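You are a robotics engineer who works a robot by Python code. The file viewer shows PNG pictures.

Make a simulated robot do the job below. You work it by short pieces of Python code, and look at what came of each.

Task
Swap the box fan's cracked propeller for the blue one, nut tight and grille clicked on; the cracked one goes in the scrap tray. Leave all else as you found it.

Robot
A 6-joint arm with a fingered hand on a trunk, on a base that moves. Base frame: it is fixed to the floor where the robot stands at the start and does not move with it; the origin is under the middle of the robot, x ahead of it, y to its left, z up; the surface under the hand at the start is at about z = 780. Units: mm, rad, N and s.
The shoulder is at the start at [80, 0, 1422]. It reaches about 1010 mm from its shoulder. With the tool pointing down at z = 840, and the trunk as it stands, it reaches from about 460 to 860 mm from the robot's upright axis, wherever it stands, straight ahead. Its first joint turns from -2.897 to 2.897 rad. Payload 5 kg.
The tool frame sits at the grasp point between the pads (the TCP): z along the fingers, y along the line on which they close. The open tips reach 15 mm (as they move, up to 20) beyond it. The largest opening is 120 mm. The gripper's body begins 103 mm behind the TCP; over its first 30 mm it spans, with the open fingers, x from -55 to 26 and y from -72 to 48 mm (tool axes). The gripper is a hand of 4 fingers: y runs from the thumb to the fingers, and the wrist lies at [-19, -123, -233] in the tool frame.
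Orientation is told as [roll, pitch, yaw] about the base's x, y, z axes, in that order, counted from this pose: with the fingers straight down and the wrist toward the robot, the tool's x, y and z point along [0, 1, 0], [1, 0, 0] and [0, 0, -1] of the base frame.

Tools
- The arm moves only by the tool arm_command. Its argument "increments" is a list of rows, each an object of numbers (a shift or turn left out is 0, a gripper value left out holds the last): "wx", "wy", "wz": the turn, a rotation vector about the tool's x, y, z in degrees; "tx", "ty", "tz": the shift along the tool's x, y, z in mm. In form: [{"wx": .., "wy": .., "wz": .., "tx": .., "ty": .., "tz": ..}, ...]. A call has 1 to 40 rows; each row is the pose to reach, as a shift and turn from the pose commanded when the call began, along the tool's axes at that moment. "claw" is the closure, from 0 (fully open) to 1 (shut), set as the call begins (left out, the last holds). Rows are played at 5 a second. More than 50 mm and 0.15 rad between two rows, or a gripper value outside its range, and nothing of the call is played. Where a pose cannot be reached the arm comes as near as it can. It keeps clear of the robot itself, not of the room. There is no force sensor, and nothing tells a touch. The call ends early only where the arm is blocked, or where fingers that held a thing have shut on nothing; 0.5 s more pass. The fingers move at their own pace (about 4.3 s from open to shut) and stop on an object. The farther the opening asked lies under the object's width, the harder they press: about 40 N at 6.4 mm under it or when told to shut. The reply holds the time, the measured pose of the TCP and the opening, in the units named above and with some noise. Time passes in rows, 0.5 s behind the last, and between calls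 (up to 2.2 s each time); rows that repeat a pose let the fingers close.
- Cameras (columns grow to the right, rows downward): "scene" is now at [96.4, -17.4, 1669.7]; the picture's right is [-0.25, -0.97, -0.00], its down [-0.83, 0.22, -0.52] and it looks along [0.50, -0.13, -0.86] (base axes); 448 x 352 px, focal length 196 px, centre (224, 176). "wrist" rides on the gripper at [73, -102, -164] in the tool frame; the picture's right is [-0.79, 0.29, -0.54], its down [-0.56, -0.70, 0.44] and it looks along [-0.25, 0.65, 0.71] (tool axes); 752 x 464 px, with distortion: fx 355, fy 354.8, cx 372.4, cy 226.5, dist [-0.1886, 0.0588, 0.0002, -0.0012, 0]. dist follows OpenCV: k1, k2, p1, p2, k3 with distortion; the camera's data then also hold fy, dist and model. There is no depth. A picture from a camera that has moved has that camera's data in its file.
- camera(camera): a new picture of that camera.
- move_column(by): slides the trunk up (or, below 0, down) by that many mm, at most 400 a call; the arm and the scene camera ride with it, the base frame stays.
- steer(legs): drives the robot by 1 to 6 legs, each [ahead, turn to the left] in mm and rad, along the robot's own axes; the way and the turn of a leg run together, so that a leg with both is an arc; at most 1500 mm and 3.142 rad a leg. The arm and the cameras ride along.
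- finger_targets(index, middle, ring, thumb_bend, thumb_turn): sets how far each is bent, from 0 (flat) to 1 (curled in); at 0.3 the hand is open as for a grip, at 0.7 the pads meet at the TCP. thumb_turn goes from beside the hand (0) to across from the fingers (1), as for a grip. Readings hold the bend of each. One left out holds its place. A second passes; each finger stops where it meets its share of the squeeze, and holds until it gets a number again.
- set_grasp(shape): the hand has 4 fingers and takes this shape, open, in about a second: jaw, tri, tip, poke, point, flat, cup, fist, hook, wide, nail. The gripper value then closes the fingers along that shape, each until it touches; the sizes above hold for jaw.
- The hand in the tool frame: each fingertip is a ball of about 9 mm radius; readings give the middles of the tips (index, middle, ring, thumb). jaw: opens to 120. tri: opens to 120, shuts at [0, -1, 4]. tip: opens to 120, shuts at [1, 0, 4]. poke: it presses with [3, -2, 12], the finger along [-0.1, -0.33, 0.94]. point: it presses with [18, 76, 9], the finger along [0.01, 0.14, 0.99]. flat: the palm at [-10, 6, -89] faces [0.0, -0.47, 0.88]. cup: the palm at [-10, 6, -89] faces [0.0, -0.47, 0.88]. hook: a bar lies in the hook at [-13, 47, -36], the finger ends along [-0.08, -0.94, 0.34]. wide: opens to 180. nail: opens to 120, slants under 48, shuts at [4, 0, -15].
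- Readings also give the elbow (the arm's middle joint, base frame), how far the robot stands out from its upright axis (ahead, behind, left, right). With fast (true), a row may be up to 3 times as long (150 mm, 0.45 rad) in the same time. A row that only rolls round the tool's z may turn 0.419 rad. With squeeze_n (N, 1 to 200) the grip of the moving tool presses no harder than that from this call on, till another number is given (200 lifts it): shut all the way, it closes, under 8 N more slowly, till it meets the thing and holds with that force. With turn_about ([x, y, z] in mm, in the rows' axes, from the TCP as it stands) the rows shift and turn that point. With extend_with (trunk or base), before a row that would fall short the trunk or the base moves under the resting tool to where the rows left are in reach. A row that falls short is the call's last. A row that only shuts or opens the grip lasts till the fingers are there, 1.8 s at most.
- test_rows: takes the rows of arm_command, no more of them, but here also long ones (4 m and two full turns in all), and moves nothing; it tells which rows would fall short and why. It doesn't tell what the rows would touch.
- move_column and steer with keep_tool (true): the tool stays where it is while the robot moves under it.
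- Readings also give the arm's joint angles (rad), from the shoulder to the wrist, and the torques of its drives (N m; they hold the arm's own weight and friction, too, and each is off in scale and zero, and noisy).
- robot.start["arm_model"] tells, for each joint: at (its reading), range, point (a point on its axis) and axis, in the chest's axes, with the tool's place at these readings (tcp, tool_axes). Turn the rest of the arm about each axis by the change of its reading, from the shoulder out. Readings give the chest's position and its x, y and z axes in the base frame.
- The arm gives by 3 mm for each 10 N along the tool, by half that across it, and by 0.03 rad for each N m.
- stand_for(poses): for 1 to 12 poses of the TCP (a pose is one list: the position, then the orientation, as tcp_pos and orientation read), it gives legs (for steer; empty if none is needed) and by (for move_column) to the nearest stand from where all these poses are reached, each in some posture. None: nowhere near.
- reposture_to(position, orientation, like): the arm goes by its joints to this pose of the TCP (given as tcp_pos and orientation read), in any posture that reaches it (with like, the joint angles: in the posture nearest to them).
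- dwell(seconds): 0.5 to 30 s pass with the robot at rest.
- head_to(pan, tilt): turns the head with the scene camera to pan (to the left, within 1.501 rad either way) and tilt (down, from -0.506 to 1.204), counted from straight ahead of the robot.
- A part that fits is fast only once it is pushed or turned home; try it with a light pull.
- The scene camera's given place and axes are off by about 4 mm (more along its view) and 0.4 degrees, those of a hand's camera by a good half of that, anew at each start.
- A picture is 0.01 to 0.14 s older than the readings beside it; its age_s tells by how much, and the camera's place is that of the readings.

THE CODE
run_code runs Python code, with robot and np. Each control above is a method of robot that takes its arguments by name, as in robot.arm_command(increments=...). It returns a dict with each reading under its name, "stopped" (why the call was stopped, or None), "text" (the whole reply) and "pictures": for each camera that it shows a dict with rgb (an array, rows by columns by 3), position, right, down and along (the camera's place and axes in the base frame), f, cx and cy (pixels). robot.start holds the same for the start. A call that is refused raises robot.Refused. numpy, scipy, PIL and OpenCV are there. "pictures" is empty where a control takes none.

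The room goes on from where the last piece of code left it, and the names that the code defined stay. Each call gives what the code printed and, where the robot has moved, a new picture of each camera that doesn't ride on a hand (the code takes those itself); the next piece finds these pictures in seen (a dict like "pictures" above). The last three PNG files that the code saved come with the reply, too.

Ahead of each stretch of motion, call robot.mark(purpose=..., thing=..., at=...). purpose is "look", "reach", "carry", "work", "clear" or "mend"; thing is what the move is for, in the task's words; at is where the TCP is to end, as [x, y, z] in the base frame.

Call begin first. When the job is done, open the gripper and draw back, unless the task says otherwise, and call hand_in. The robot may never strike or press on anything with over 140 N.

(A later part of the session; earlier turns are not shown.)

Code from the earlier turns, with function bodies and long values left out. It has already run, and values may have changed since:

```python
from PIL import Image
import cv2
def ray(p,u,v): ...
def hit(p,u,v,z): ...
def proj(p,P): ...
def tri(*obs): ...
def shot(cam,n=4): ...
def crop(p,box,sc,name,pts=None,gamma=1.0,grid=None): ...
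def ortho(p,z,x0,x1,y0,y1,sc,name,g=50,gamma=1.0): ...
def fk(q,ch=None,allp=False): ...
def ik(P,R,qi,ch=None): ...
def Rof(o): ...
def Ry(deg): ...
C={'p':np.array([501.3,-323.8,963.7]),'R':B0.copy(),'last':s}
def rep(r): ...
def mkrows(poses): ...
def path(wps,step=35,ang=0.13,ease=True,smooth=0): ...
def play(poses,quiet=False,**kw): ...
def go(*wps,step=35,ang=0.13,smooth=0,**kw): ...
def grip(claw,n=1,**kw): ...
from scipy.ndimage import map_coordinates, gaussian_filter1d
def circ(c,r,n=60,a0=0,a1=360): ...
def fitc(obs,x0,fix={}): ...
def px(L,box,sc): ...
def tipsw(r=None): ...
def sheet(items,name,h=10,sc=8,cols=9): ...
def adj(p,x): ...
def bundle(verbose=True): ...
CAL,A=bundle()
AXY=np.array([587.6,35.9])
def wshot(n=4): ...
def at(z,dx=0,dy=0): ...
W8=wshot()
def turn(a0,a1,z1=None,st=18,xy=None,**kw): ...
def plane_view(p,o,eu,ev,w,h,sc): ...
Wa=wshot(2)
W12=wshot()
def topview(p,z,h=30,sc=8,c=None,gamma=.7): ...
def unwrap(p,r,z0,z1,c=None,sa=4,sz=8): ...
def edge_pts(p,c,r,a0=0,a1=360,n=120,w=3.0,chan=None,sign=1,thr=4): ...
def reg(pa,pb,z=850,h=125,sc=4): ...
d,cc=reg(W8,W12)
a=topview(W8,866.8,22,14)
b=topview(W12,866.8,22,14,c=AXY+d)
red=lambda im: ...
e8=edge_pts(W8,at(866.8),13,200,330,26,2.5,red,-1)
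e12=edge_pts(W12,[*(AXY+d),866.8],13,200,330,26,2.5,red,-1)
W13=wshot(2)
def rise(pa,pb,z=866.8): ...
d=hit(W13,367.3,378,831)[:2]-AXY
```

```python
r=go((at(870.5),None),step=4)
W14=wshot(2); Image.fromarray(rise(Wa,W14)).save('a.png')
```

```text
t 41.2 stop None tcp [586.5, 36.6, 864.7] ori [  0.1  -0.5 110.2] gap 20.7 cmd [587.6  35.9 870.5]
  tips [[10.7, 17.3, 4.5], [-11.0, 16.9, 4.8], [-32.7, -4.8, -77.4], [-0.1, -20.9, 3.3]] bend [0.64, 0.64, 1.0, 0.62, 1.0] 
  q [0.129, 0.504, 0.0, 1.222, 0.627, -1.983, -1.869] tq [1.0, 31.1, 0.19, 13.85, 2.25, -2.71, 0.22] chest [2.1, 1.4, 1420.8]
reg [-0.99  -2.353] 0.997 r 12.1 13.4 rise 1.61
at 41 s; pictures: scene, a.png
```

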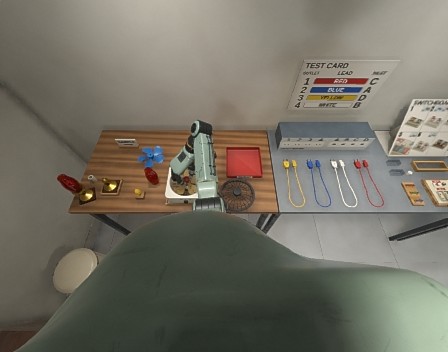

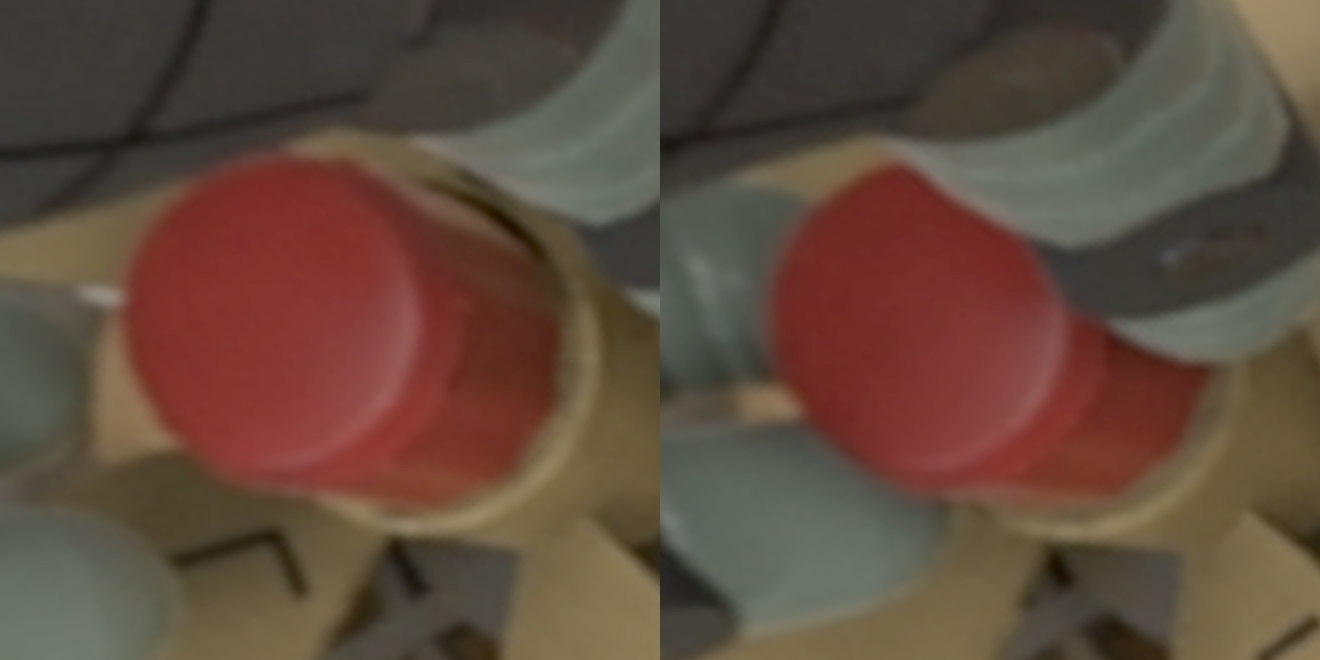

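```python
r=go((at(864.5),None),step=3,quiet=True)
def stroke(a0,a1,zg,z1,sq=20,xy0=(.8,0)):
    r=play([(np.array(at(zg)),C['R'])]*2,claw=0.58,quiet=True); print('open',r['finger_gap'])
    r=turn(a1,a0,zg,st=22,xy=AXY+xy0,quiet=True)
    Wo=wshot(2)
    r=grip(1.0,squeeze_n=sq)
    r=turn(a0,a1,z1,st=18,xy=AXY)
    return Wo,wshot(2)
Wo,W15=stroke(-85,110,865,869)
rise(W8,Wo)
Image.fromarray(rise(Wa,W15)).save('a.png')
```

```text
open 51.8
t 48.7 stop None tcp [588.4, 35.4, 864.2] ori [  0.1  -0.3 -84.9] gap 22.3 cmd [588.4  35.9 865. ]
  tips [[12.4, 17.1, 5.1], [-10.7, 18.8, 3.6], [-32.2, -8.1, -72.4], [1.0, -22.0, 3.8]] bend [0.65, 0.64, 0.99, 0.61, 1.0] 
  q [-0.319, 0.318, 0.0, 1.51, -0.675, -1.913, 1.593] tq [1.03, 23.52, 0.04, 11.5, -1.4, 0.31, -0.08] chest [0.8, -1.1, 1420.9]
t 51.8 stop None tcp [584.9, 35.8, 864.5] ori [  0.2  -0.1 110. ] gap 22.2 cmd [587.6  35.9 869. ]
  tips [[10.8, 16.8, 3.9], [-12.0, 18.3, 4.2], [-32.6, -5.8, -77.6], [0.3, -21.5, 1.8]] bend [0.65, 0.64, 1.0, 0.61, 1.0] 
  q [0.129, 0.501, 0.0, 1.229, 0.623, -1.983, -1.864] tq [0.66, 33.1, -0.14, 13.25, 1.99, -0.19, 0.04] chest [1.2, 0.5, 1422.2]
reg [-1.479  0.549] 0.997 r 13.38 14.0 rise 0.78
reg [-0.324 -0.848] 0.997 r 12.1 13.73 rise 2.01
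at 52 s; pictures: scene, a.png
```

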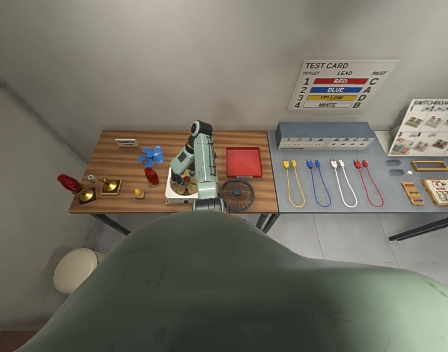

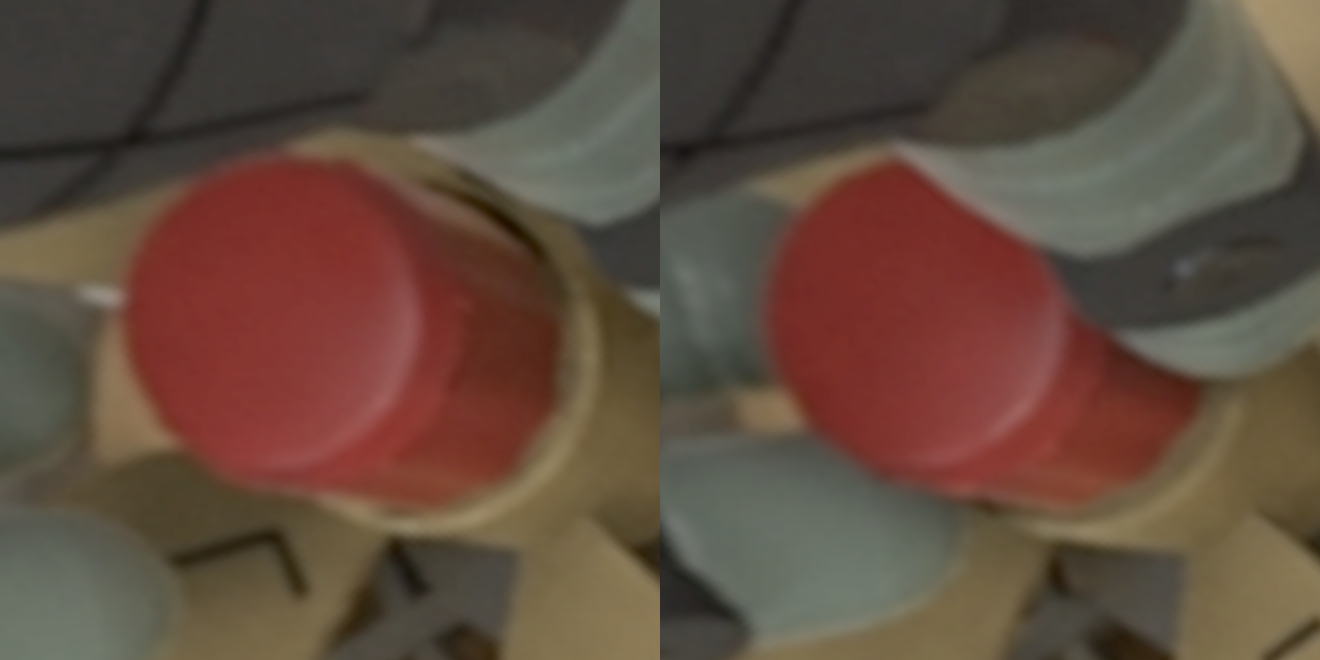

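```python
Wo,W16=stroke(-85,110,865.5,870)
a=rise(W8,Wo)
Image.fromarray(np.vstack([a,rise(Wa,W16)])).save('a.png')
```

```text
open 27.5
t 58.0 stop None tcp [587.5, 35.4, 865.9] ori [ -0.3  -0.3 -85.1] gap 19.5 cmd [588.4  35.9 865.5]
  tips [[11.9, 17.1, 4.4], [-11.4, 16.6, 4.8], [-32.8, -7.6, -71.4], [-0.2, -21.8, 2.9]] bend [0.65, 0.65, 0.99, 0.62, 1.0] 
  q [-0.318, 0.321, 0.0, 1.508, -0.675, -1.92, 1.592] tq [-0.29, 24.09, -0.12, 11.98, -0.87, 0.46, 0.06] chest [-0.7, 0.3, 1421.6]
t 61.1 stop None tcp [586.5, 36.1, 867.1] ori [ -0.1  -0.1 110.1] gap 18.5 cmd [587.6  35.9 870. ]
  tips [[11.9, 17.1, 4.4], [-11.3, 16.7, 4.2], [-33.0, -5.3, -78.1], [-0.2, -21.8, 2.9]] bend [0.64, 0.65, 1.0, 0.62, 1.0] 
  q [0.127, 0.501, 0.0, 1.23, 0.625, -1.983, -1.866] tq [1.98, 32.09, -0.25, 14.62, 1.68, -1.18, 0.13] chest [1.6, -0.9, 1421.3]
reg [-1.733  0.082] 0.994 r 13.38 14.35 rise 1.21
reg [-0.733 -1.083] 0.996 r 12.1 14.4 rise 2.84
at 61 s; pictures: scene, a.png
```

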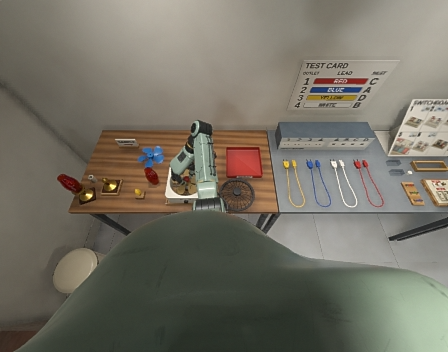

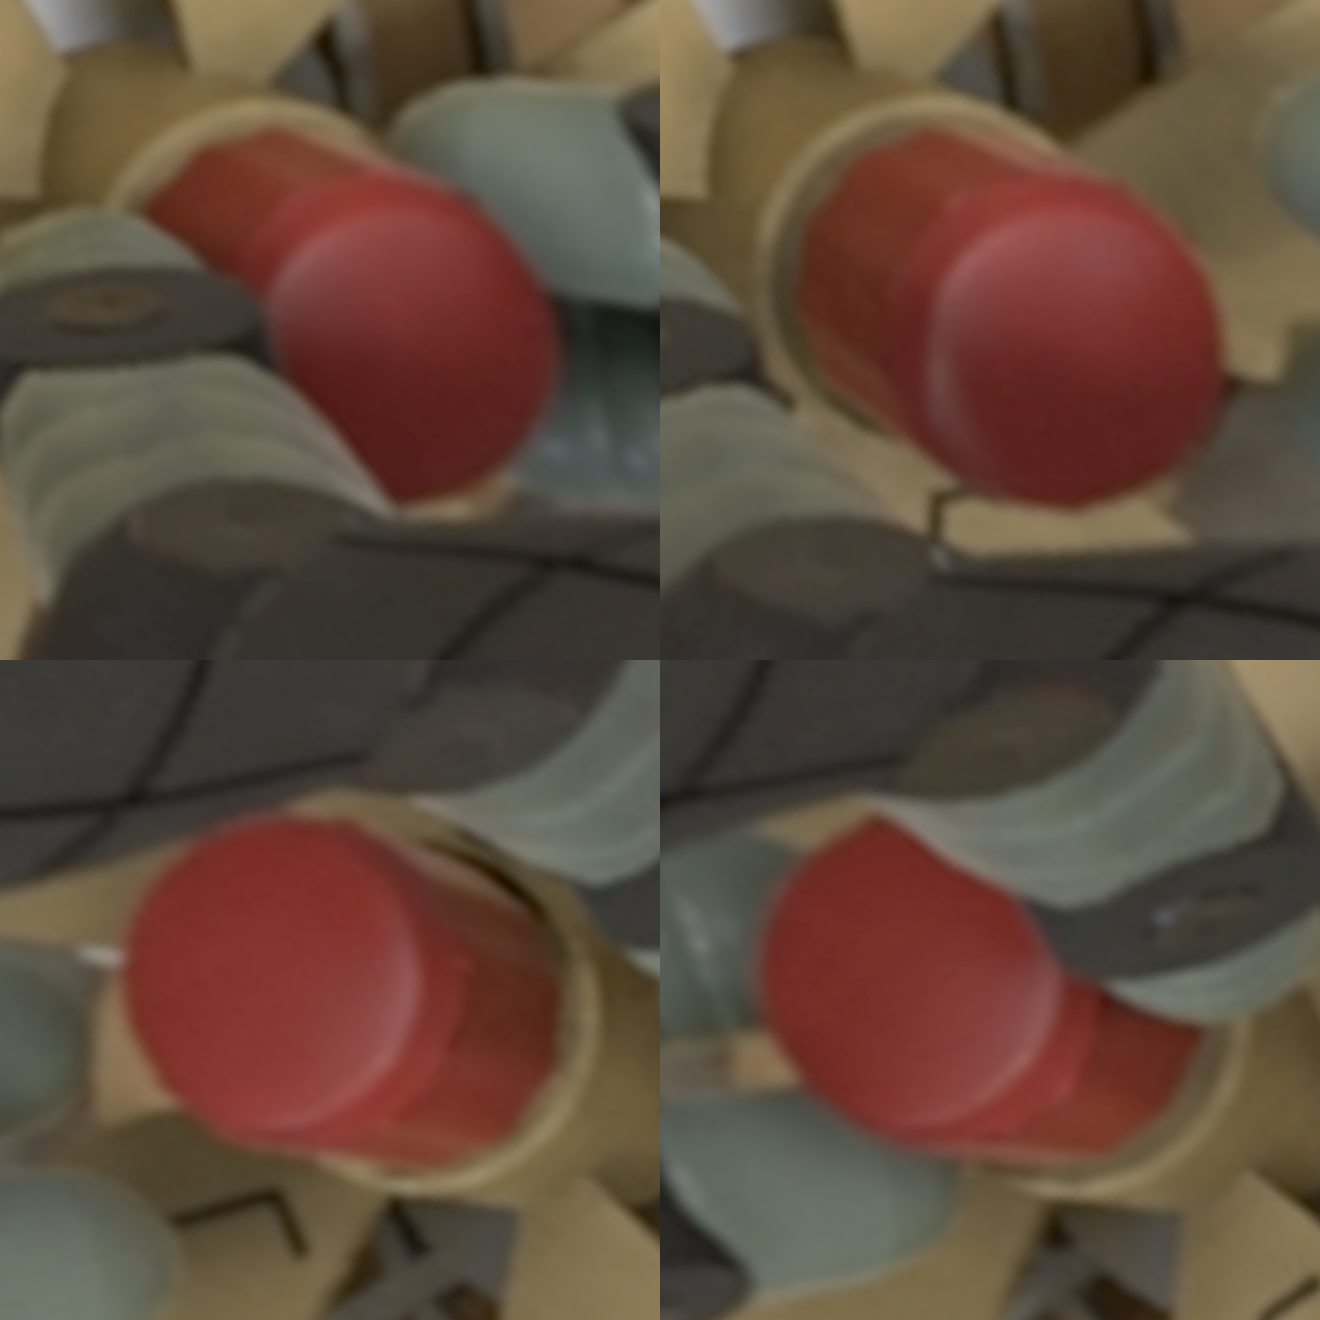

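```python
def stroke(a0,a1,zg,z1,sq=20,xy0=(.5,0),st=18):
    r=play([(np.array(at(zg)),C['R'])]*3,claw=0.58,quiet=True); print('open',r['finger_gap'],r['tcp_pos'],r['joint torques'])
    r=turn(a1,a0,zg,st=22,xy=AXY+xy0,quiet=True)
    Wo=wshot(2)
    r=grip(1.0,squeeze_n=sq)
    r=turn(a0,a1,z1,st=st,xy=AXY)
    return Wo,wshot(2)
Wo,W17=stroke(-85,110,866,871)
a=rise(W8,Wo)
Image.fromarray(np.vstack([a,rise(Wa,W17)])).save('a.png')
```

```text
open 38.9 [587.4, 35.8, 866.0] [0.72, 27.58, -0.54, 10.56, 1.21, -0.29, -0.04]
t 67.2 stop None tcp [588.2, 36.5, 866.1] ori [  0.1  -0.1 -85.2] gap 19.3 cmd [588.1  35.9 866. ]
  tips [[10.6, 17.9, 5.4], [-12.5, 19.6, 5.6], [-33.1, -7.6, -73.2], [0.0, -21.8, 4.0]] bend [0.64, 0.63, 0.99, 0.62, 1.0] 
  q [-0.318, 0.321, 0.0, 1.511, -0.675, -1.918, 1.593] tq [0.97, 23.57, 0.38, 11.38, -1.59, 0.3, -0.07] chest [0.0, 0.3, 1421.5]
t 70.2 stop None tcp [585.5, 35.1, 866.8] ori [ -0.1  -0.2 110.1] gap 18.7 cmd [587.6  35.9 871. ]
  tips [[10.8, 17.1, 5.0], [-11.6, 19.3, 4.9], [-32.9, -4.8, -77.7], [0.0, -21.8, 4.0]] bend [0.64, 0.63, 1.0, 0.62, 1.0] 
  q [0.129, 0.499, 0.0, 1.232, 0.627, -1.986, -1.868] tq [-0.33, 32.58, -0.28, 13.6, 2.16, -0.63, 0.13] chest [1.0, 0.3, 1421.9]
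reg [-1.409 -0.226] 0.994 r 13.38 14.6 rise 1.52
reg [-0.389 -1.825] 0.997 r 12.1 14.95 rise 3.52
at 70 s; pictures: scene, a.png
```

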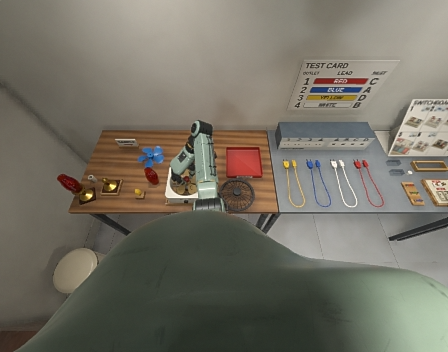

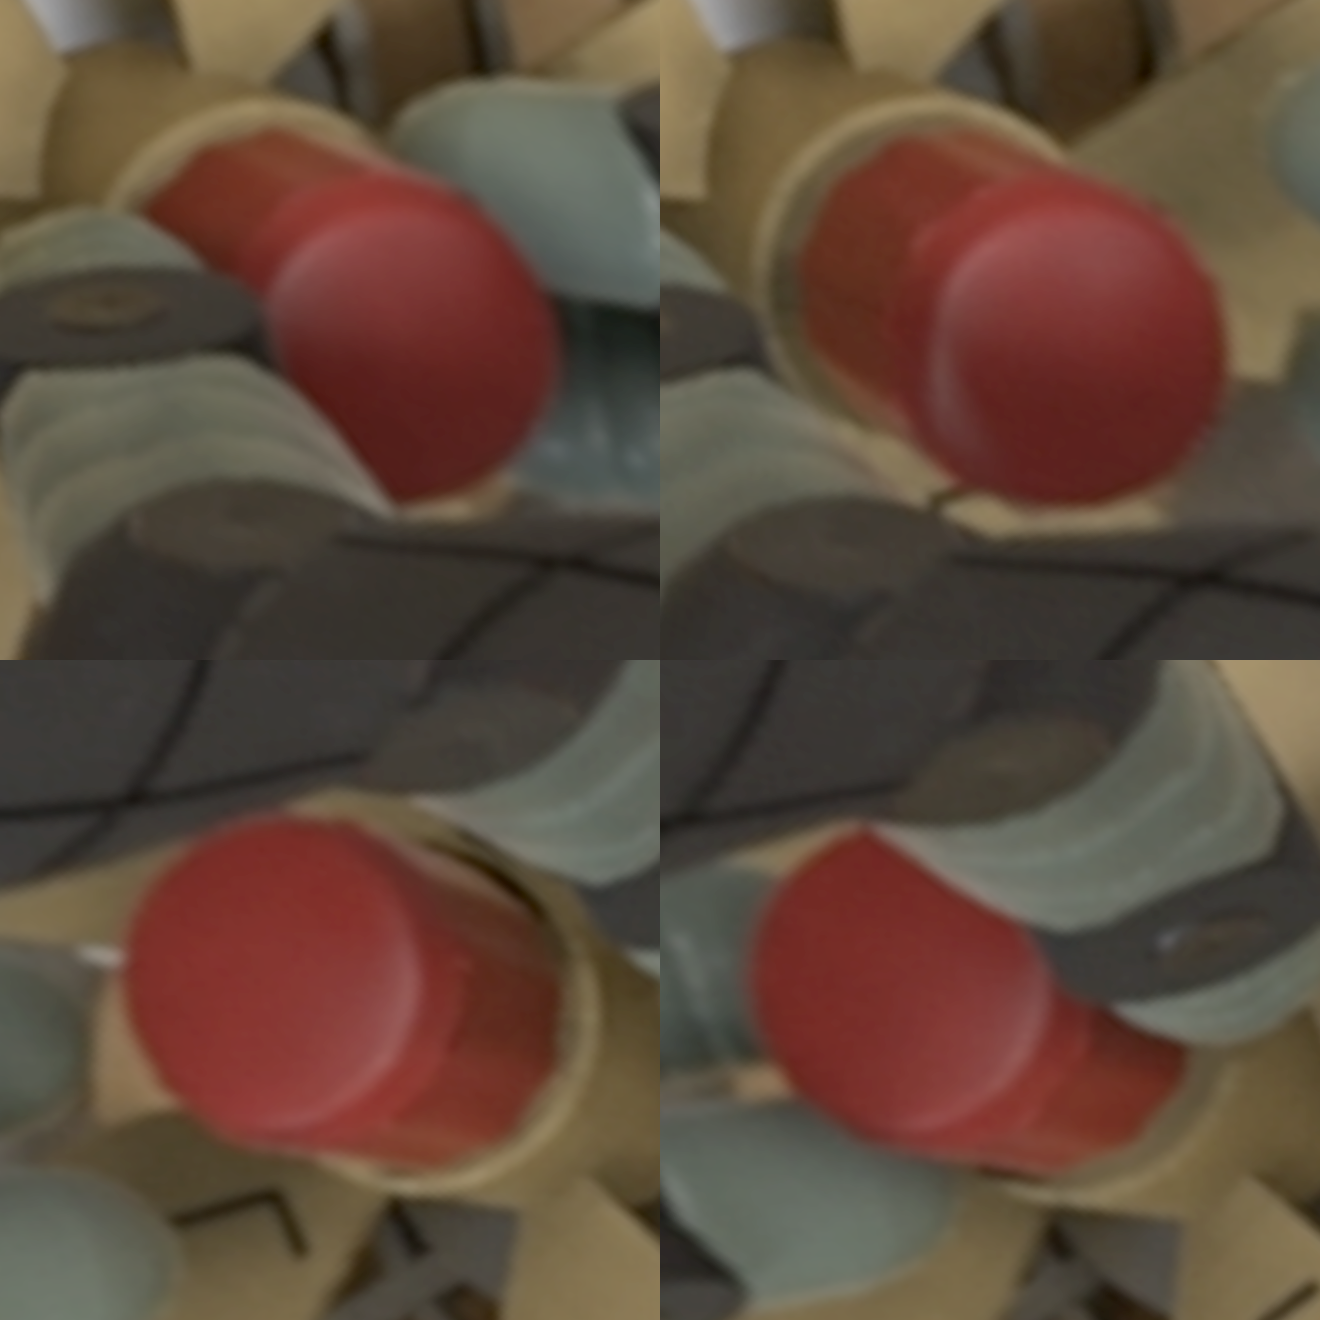

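```python
NS=5
for zg in(866.5,867,867.5):
    Wo,W18=stroke(-85,110,zg,zg+5); NS+=1
    a=rise(W8,Wo);b=rise(Wa,W18,868)
    r=C['last']
    if r['tcp_pos'][2]>zg+3.3 or r['joint torques'][1]<29.5: break
print(NS)
Image.fromarray(np.vstack([a,b])).save('a.png')
```

```text
open 31.9 [585.7, 36.4, 865.1] [0.53, 27.42, 0.54, 10.26, 1.23, -0.29, -0.01]
t 76.3 stop None tcp [588.4, 36.4, 865.4] ori [  0.1   0.  -84.7] gap 19.7 cmd [588.1  35.9 866.5]
  tips [[11.2, 17.2, 4.7], [-12.4, 17.8, 4.4], [-32.1, -8.1, -70.8], [0.1, -21.0, 4.1]] bend [0.64, 0.64, 0.98, 0.63, 1.0] 
  q [-0.318, 0.318, 0.0, 1.518, -0.674, -1.916, 1.59] tq [1.66, 22.51, -0.54, 11.77, -1.95, 0.2, 0.01] chest [0.9, -0.2, 1421.8]
t 79.4 stop None tcp [586.9, 35.6, 867.8] ori [ -0.1   0.  110. ] gap 18.8 cmd [587.6  35.9 871.5]
  tips [[10.7, 18.2, 4.8], [-11.8, 18.9, 3.7], [-32.3, -5.0, -77.8], [0.0, -20.7, 3.3]] bend [0.64, 0.64, 1.0, 0.63, 1.0] 
  q [0.129, 0.501, 0.0, 1.234, 0.625, -1.986, -1.866] tq [-0.53, 33.6, -0.16, 14.84, 2.68, -0.73, 0.04] chest [2.5, 0.9, 1422.0]
reg [-1.77  -0.948] 0.996 r 13.38 15.65 rise 2.83
reg [-0.523 -0.732] 0.996 r 11.35 14.33 rise 3.65
open 32.0 [586.7, 34.5, 866.9] [0.45, 27.39, 0.16, 10.98, 1.19, -0.22, 0.06]
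t 85.5 stop None tcp [587.2, 36.6, 866.7] ori [  0.1   0.1 -85.1] gap 17.4 cmd [588.1  35.9 867. ]
  tips [[11.9, 16.3, 5.8], [-11.5, 16.9, 4.5], [-33.4, -8.3, -70.7], [0.5, -22.3, 4.1]] bend [0.64, 0.64, 0.98, 0.63, 1.0] 
  q [-0.318, 0.319, 0.0, 1.517, -0.674, -1.92, 1.593] tq [1.36, 21.95, -0.19, 11.13, -1.5, -0.03, -0.04] chest [0.1, -0.6, 1421.8]
t 88.6 stop None tcp [587.1, 35.6, 867.4] ori [  0.   -0.1 110. ] gap 16.8 cmd [587.6  35.9 872. ]
  tips [[11.9, 17.2, 5.5], [-11.6, 19.4, 4.1], [-32.4, -5.1, -78.0], [0.1, -21.6, 3.8]] bend [0.64, 0.64, 1.0, 0.63, 1.0] 
  q [0.129, 0.501, 0.0, 1.234, 0.627, -1.986, -1.862] tq [0.25, 32.88, 0.36, 13.85, 1.98, -0.78, 0.02] chest [0.2, 1.6, 1421.4]
reg [-1.431  0.117] 0.997 r 13.38 16.25 rise 3.57
reg [-0.711 -0.949] 0.996 r 11.35 15.1 rise 4.6
open 32.2 [587.5, 35.9, 867.2] [1.07, 27.39, 0.33, 10.7, 1.19, -0.39, 0.02]
t 95.1 stop None tcp [587.7, 35.8, 868.2] ori [  0.1  -0.1 -85. ] gap 20.3 cmd [588.1  35.9 867.5]
  tips [[10.8, 17.0, 5.1], [-10.8, 18.2, 4.7], [-32.8, -8.3, -71.1], [0.3, -22.3, 2.2]] bend [0.64, 0.64, 0.98, 0.62, 1.0] 
  q [-0.318, 0.318, 0.0, 1.52, -0.675, -1.92, 1.59] tq [0.25, 22.8, -0.21, 11.45, -1.22, 0.09, 0.01] chest [0.6, -0.6, 1421.1]
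t 98.3 stop None tcp [587.4, 36.0, 872.9] ori [ -0.2  -0.1 110. ] gap 18.5 cmd [587.6  35.9 872.5]
  tips [[12.4, 17.4, 5.7], [-11.9, 17.8, 4.6], [-33.0, -4.9, -76.9], [-0.8, -21.8, 3.0]] bend [0.65, 0.65, 1.0, 0.62, 1.0] 
  q [0.129, 0.504, 0.0, 1.243, 0.63, -1.993, -1.857] tq [-0.04, 28.01, 0.51, 10.94, 1.31, -0.29, -0.09] chest [0.2, -0.7, 1421.1]
reg [-1.846  1.533] 0.991 r 13.38 16.13 rise 3.42
reg [-0.165 -1.717] 0.997 r 11.35 17.85 rise 7.97
8
at 98 s; pictures: scene, a.png
```

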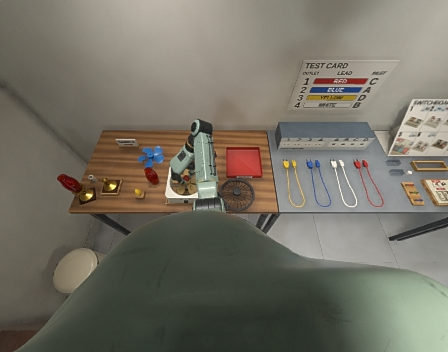

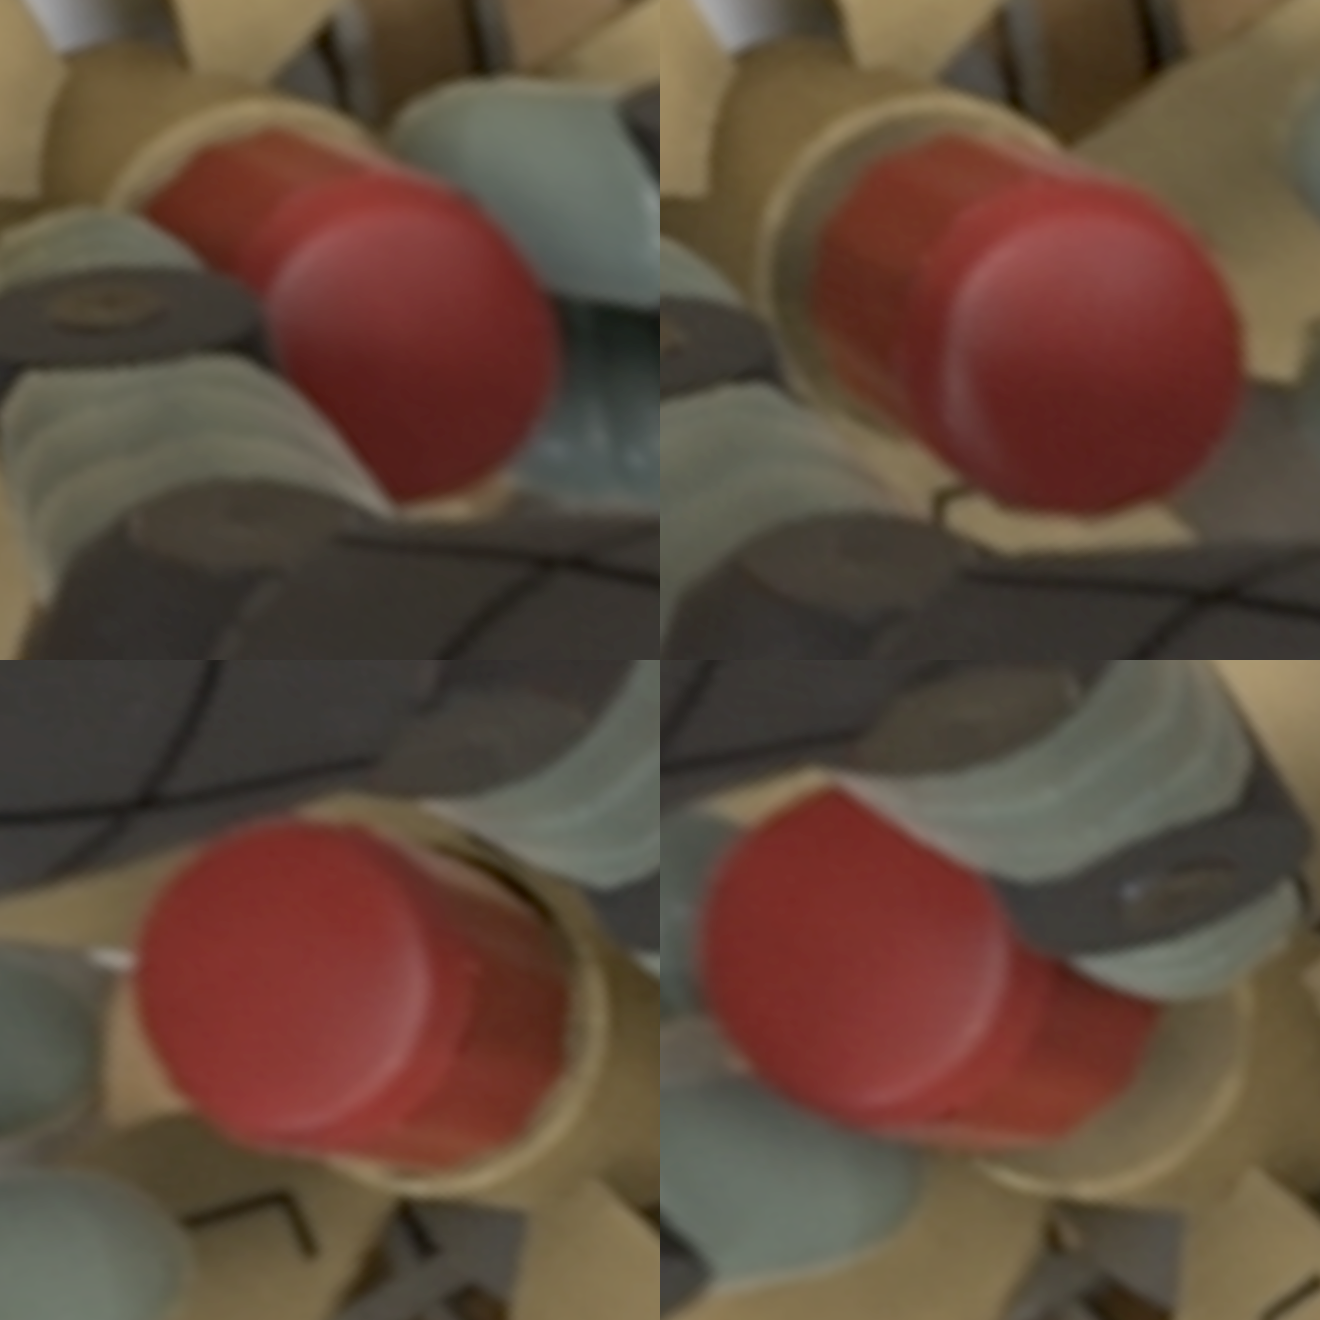

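```python
NP=np.array([627,-130.])
robot.mark(purpose='carry',thing='nut',at=[*NP,796])
ps=path([(at(902),Ry(85)),([608,-50,905],Ry(45)),([*NP,890],Ry(5)),([*NP,850],Ry(-10)),([*NP,803],None)],step=30,ang=.145,smooth=1)
t=robot.test_rows(increments=mkrows(ps))['text'];print(t)
if t.startswith('every'):
    r=play(ps)
    W19=wshot(); crop(W19,(0,0,752,464),2,'a.png',gamma=.8)
    S2=shot('scene',8); crop(S2,(155,155,220,210),16,'b.png')
```

```text
every row is in reach
fingertips at the last pose, as now bent (base frame): [[645.0, -121.0, 798.0], [641.0, -145.0, 798.0], [616.0, -162.0, 880.0], [604.0, -127.0, 800.0]]
t 102.4 stop None tcp [624.2, -131.0, 802.4] ori [  0.   -0.1 -10. ] gap 19.6 cmd [ 627. -130.  803.]
  tips [[11.9, 16.0, 4.4], [-11.0, 17.2, 3.5], [-33.0, -4.9, -76.9], [-0.8, -21.8, 3.0]] bend [0.65, 0.65, 1.0, 0.62, 1.0] 
  q [0.297, 0.148, 0.0, 1.566, 0.086, -1.072, -0.14] tq [0.55, 19.54, 0.0, 14.36, 0.27, 2.42, 0.05] chest [0.3, -0.4, 1421.1]
at 102 s; pictures: scene, a.png, b.png
```

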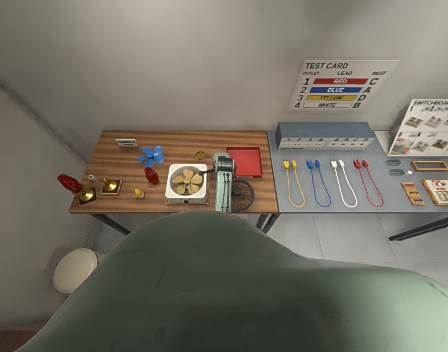

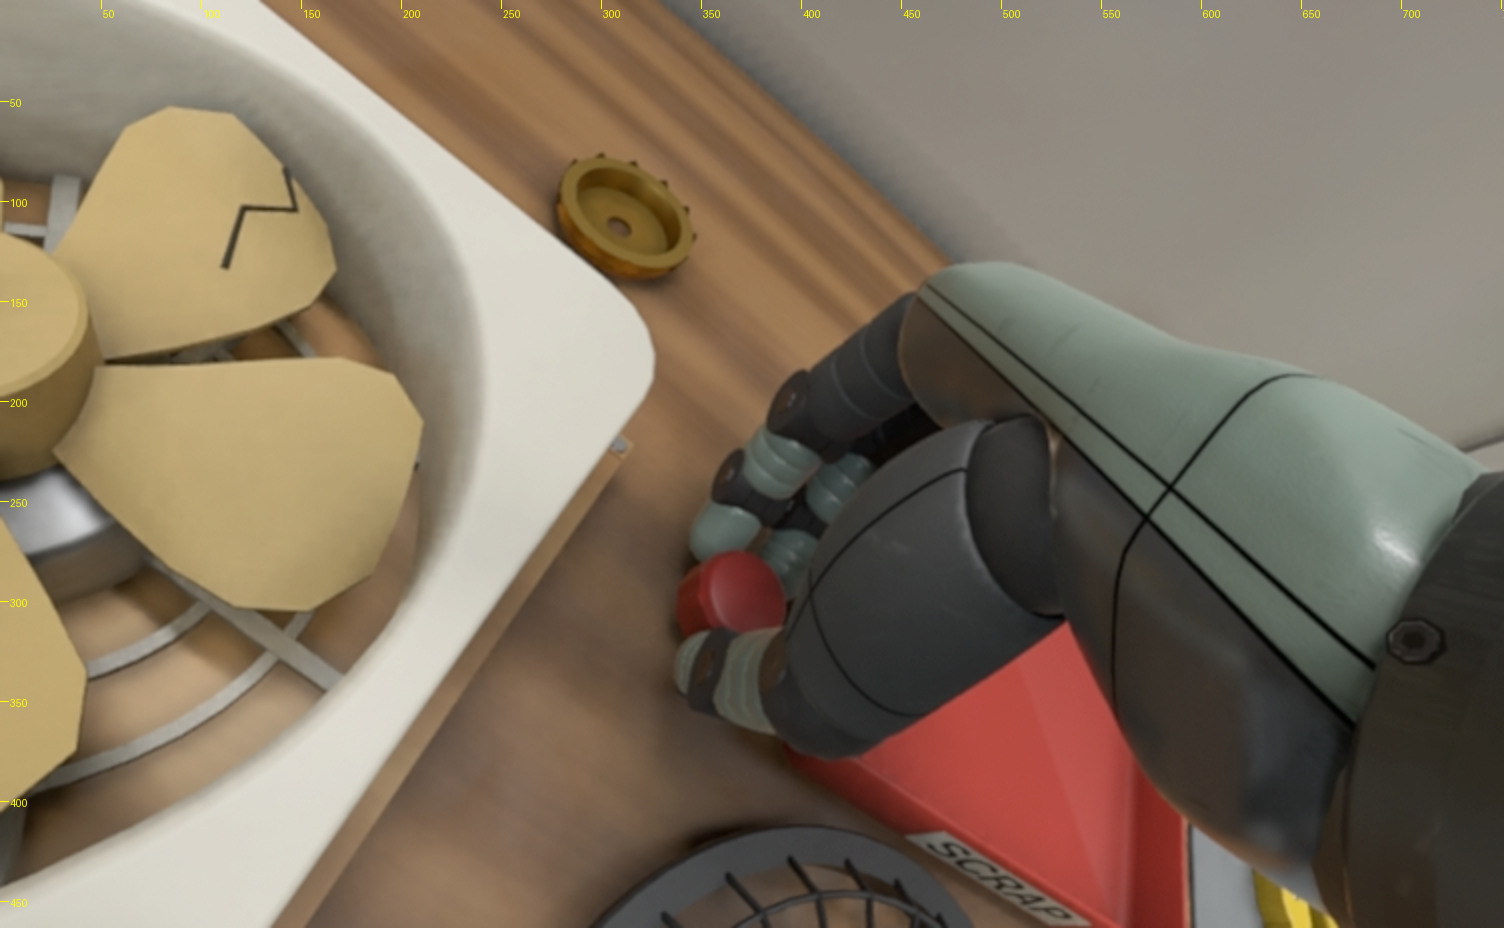

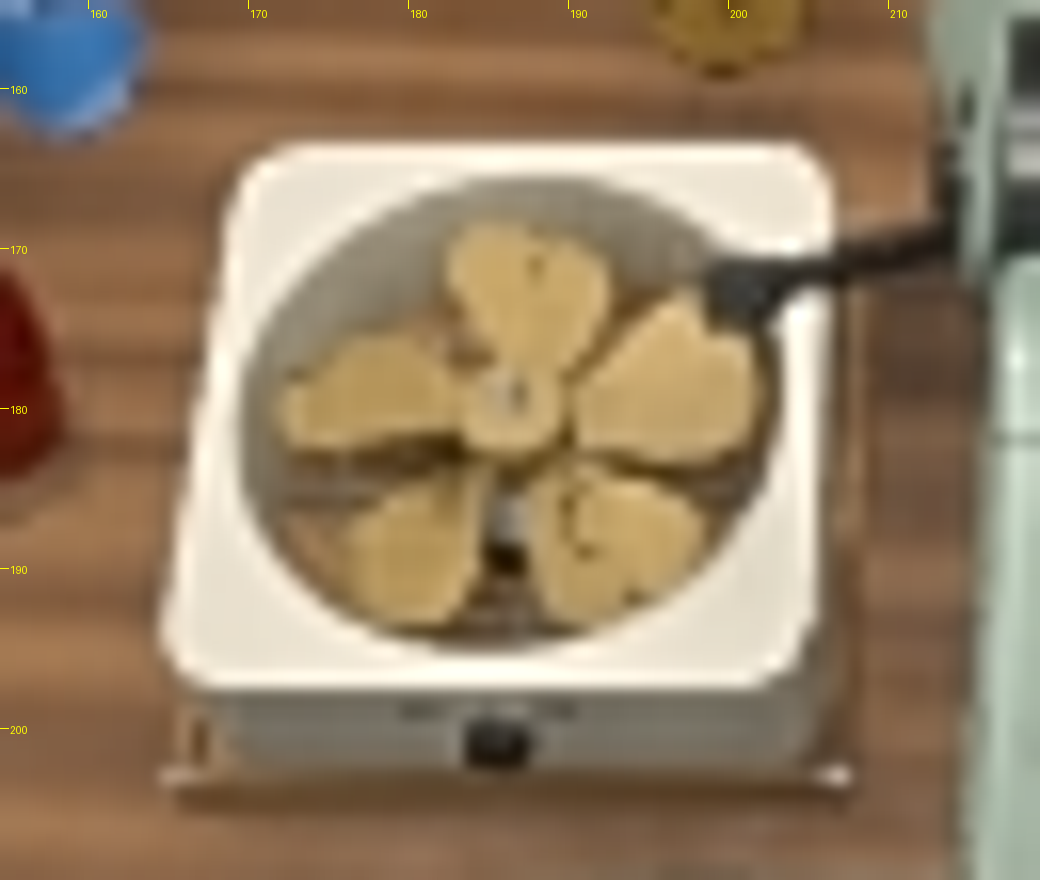

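```python
r=go(([*NP,794.5],None),step=4)
```

```text
t 103.7 stop None tcp [626.1, -129.8, 795.7] ori [ 0.   0.  -9.9] gap 19.5 cmd [ 627.  -130.   794.5]
  tips [[11.9, 16.0, 4.4], [-11.9, 16.4, 3.9], [-33.0, -4.9, -76.9], [-0.8, -21.8, 3.0]] bend [0.65, 0.65, 1.0, 0.62, 1.0] 
  q [0.295, 0.148, 0.0, 1.545, 0.086, -1.051, -0.14] tq [0.76, 18.68, 0.02, 12.53, 0.26, 2.07, -0.06] chest [0.1, -0.6, 1421.1]
at 104 s; pictures: scene
```

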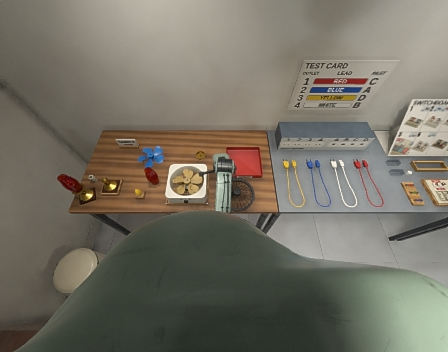

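```python
def cylhit(p,u,v,c,r):
    o,d=ray(p,u,v); oo=o[:2]-c; a=d[:2]@d[:2]; b=oo@d[:2]; D=b*b-a*(oo@oo-r*r)
    P=o+d*(-b-np.sqrt(max(D,0)))/a; e=P[:2]-c; return round(float(np.degrees(np.arctan2(e[1],e[0]))),1),round(float(P[2]),1)
print('W5',[cylhit(A['W5'],*uv,AXY,17) for uv in[(177.5,22.5),(159.5,37),(148,22.5),(153,42.5),(160,11.5)]])
print('W19',[cylhit(W19,*uv,AXY,17) for uv in[(48,182.5),(26.5,225),(10,238),(10,195)]])
print('W12',[cylhit(W12,*uv,AXY,17) for uv in[(325,292),(314,307),(328,323.5),(330,302)]])
Image.fromarray(np.hstack([topview(W19,833,85,4,gamma=1),topview(A['W6'],793,85,4,c=[822.5,207.6],gamma=1)])).save('a.png')
```

```text
W5 [(-80.4, 836.8), (-126.3, 827.3), (-154.7, 836.9), (-138.7, 821.9), (-133.7, 847.7)]
W19 [(-72.9, 840.9), (-115.4, 829.1), (-134.0, 823.8), (-115.5, 849.4)]
W12 [(-22.5, 828.6), (12.8, 822.7), (64.0, 838.4), (25.6, 847.3)]
at 104 s; pictures: a.png
```

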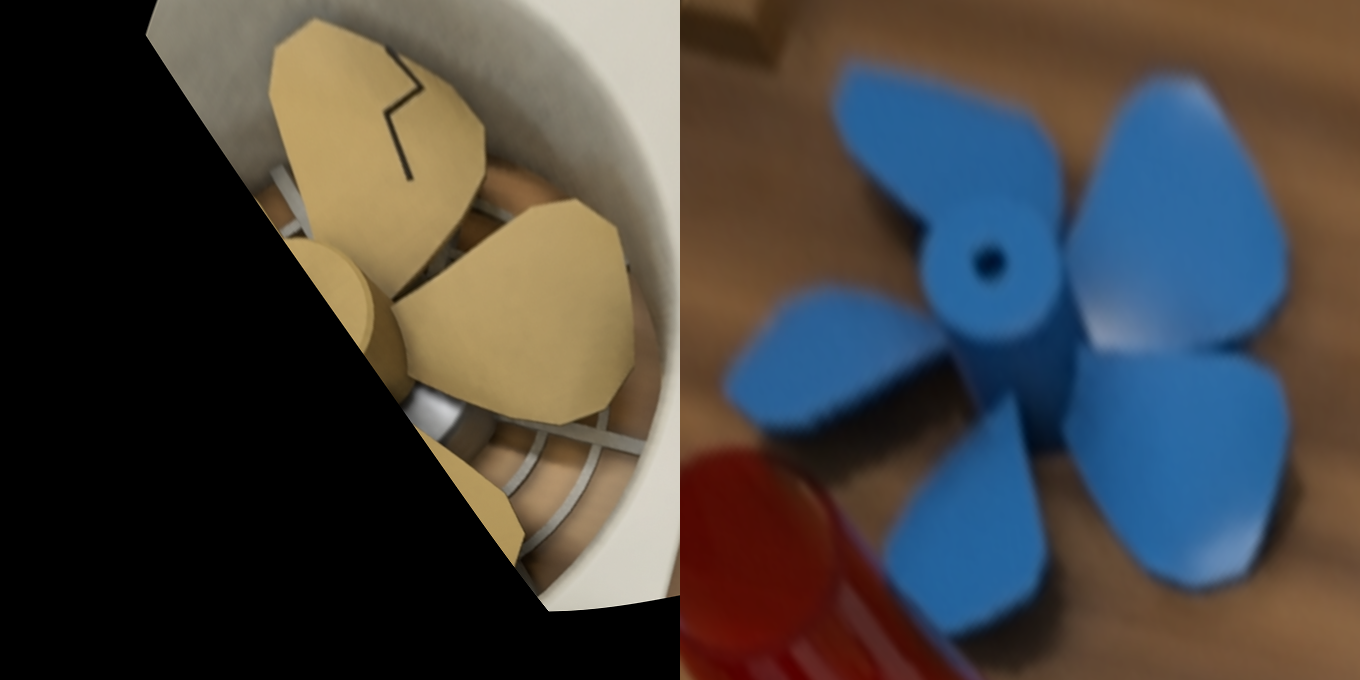

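```python
NUT=dict(tcp=np.array(C['last']['tcp_pos']))
robot.mark(purpose='clear',thing='nut',at=[*NP,880])
r=grip(0.54,quiet=True); print(r['finger_gap'])
Wn=wshot()
robot.mark(purpose='reach',thing='cracked propeller',at=at(848))
r=go(([*NP,885],None),([600,-20,895],Ry(-4)),(at(885),None),step=32,smooth=1)
W20=wshot(); crop(W20,(230,220,430,420),5,'a.png',gamma=.8,pts=np.r_[circ(at(848),17,24)])
crop(Wn,(300,250,420,370),8,'b.png',gamma=.7,pts=circ([*NUT['tcp'][:2],799],12.85,24))
```

```text
51.1
t 108.6 stop None tcp [588.7, 36.9, 883.7] ori [-0.5 -0.3 -4.1] gap 55.7 cmd [587.6  35.9 885. ]
  tips [[11.7, 36.1, 4.8], [-11.1, 37.0, 4.0], [-32.4, -8.3, -65.1], [-0.4, -37.8, 2.2]] bend [0.51, 0.52, 0.95, 0.51, 1.0] 
  q [-0.068, 0.044, 0.0, 1.937, -0.091, -1.339, 0.129] tq [1.15, 16.86, 0.29, 13.32, -0.01, 2.34, -0.04] chest [0.4, -0.3, 1421.1]
at 109 s; pictures: scene, a.png, b.png
```

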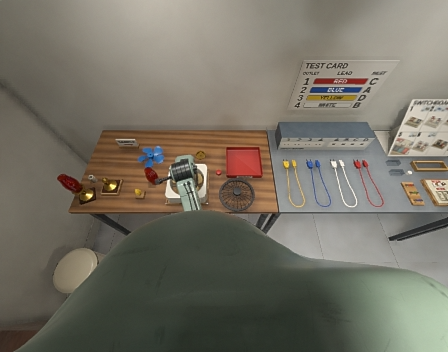

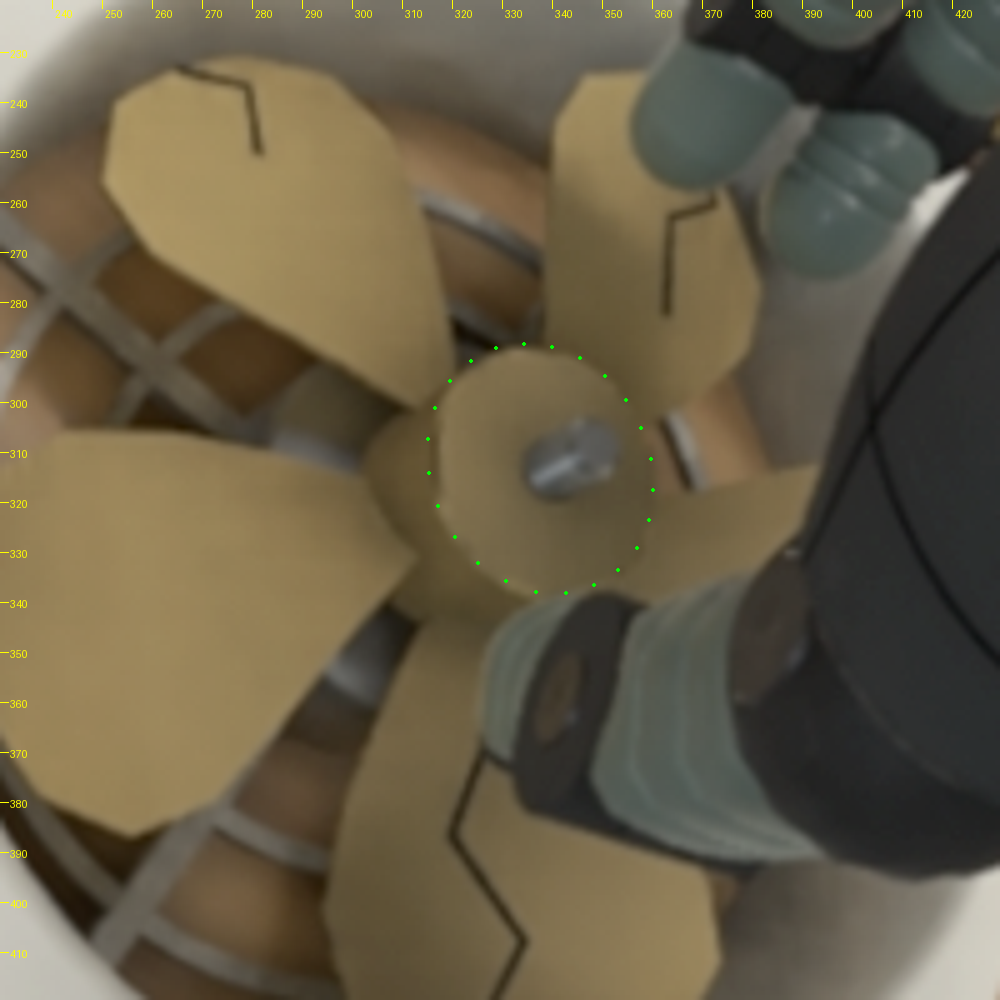

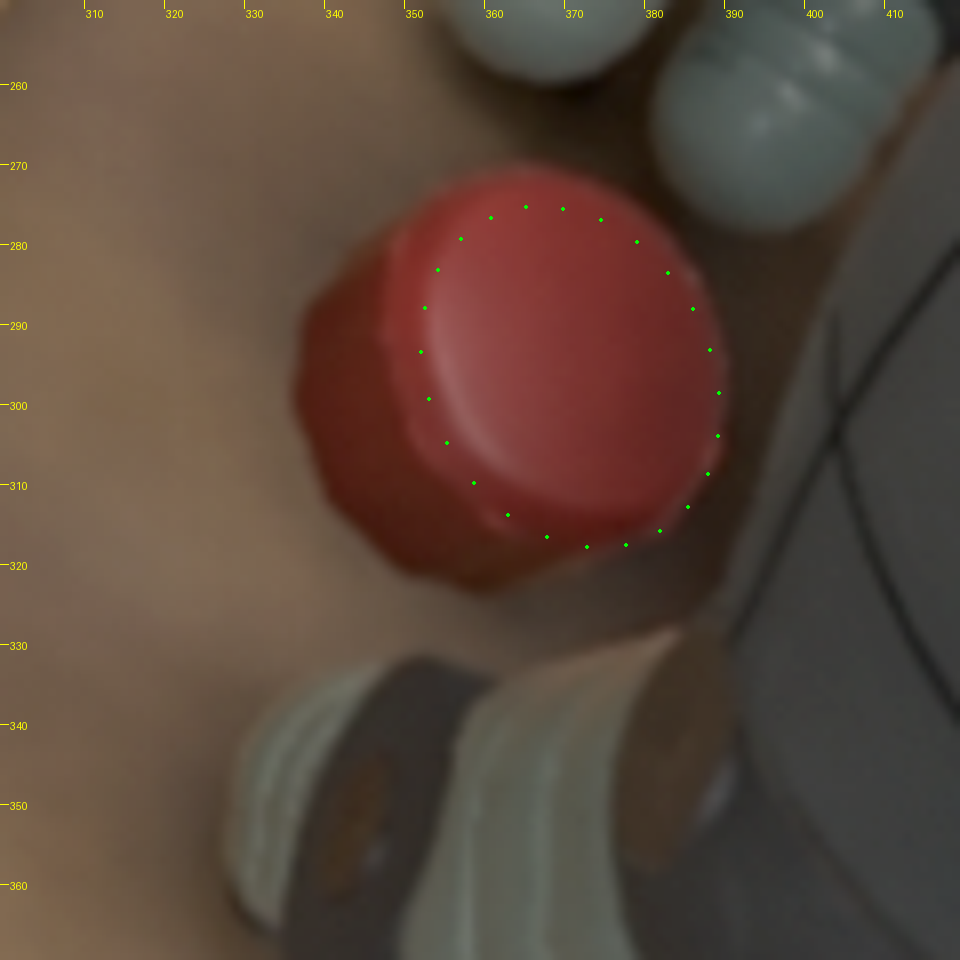

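```python
r=go((at(848.5),None),step=13)
W21=wshot()
r=grip(1.0,squeeze_n=20); print(tipsw())
W22=wshot(); crop(W22,(240,200,440,420),5,'a.png',gamma=.7,pts=np.r_[circ(at(848),17,24)])
```

```text
t 109.9 stop None tcp [588.9, 35.7, 851.6] ori [ 0.2 -0.8 -4. ] gap 55.8 cmd [587.6  35.9 848.5]
  tips [[10.7, 35.8, 4.3], [-11.1, 37.0, 4.0], [-32.4, -8.3, -65.1], [-0.4, -37.8, 2.2]] bend [0.52, 0.52, 0.95, 0.51, 1.0] 
  q [-0.063, 0.021, 0.0, 1.861, -0.084, -1.227, 0.136] tq [2.02, 9.45, 0.23, 7.74, -0.14, 0.32, -0.08] chest [-1.1, 0.6, 1421.8]
t 113.0 stop None tcp [589.1, 36.5, 847.8] ori [ 0.1  0.1 -4.1] gap 26.0 cmd [587.6  35.9 848.5]
  tips [[11.9, 17.9, 5.5], [-11.5, 19.0, 3.6], [-33.0, -7.7, -70.6], [0.2, -24.4, 2.4]] bend [0.64, 0.64, 0.98, 0.59, 1.0] 
  q [-0.065, 0.024, 0.0, 1.854, -0.086, -1.236, 0.136] tq [1.49, 14.67, -0.02, 11.94, -0.28, 1.32, -0.16] chest [0.1, 0.1, 1422.4]
[[607.794  47.106 842.294]
 [607.233  23.685 844.17 ]
 [579.144   4.054 918.375]
 [564.773  38.433 845.425]]
at 113 s; pictures: scene, a.png
```

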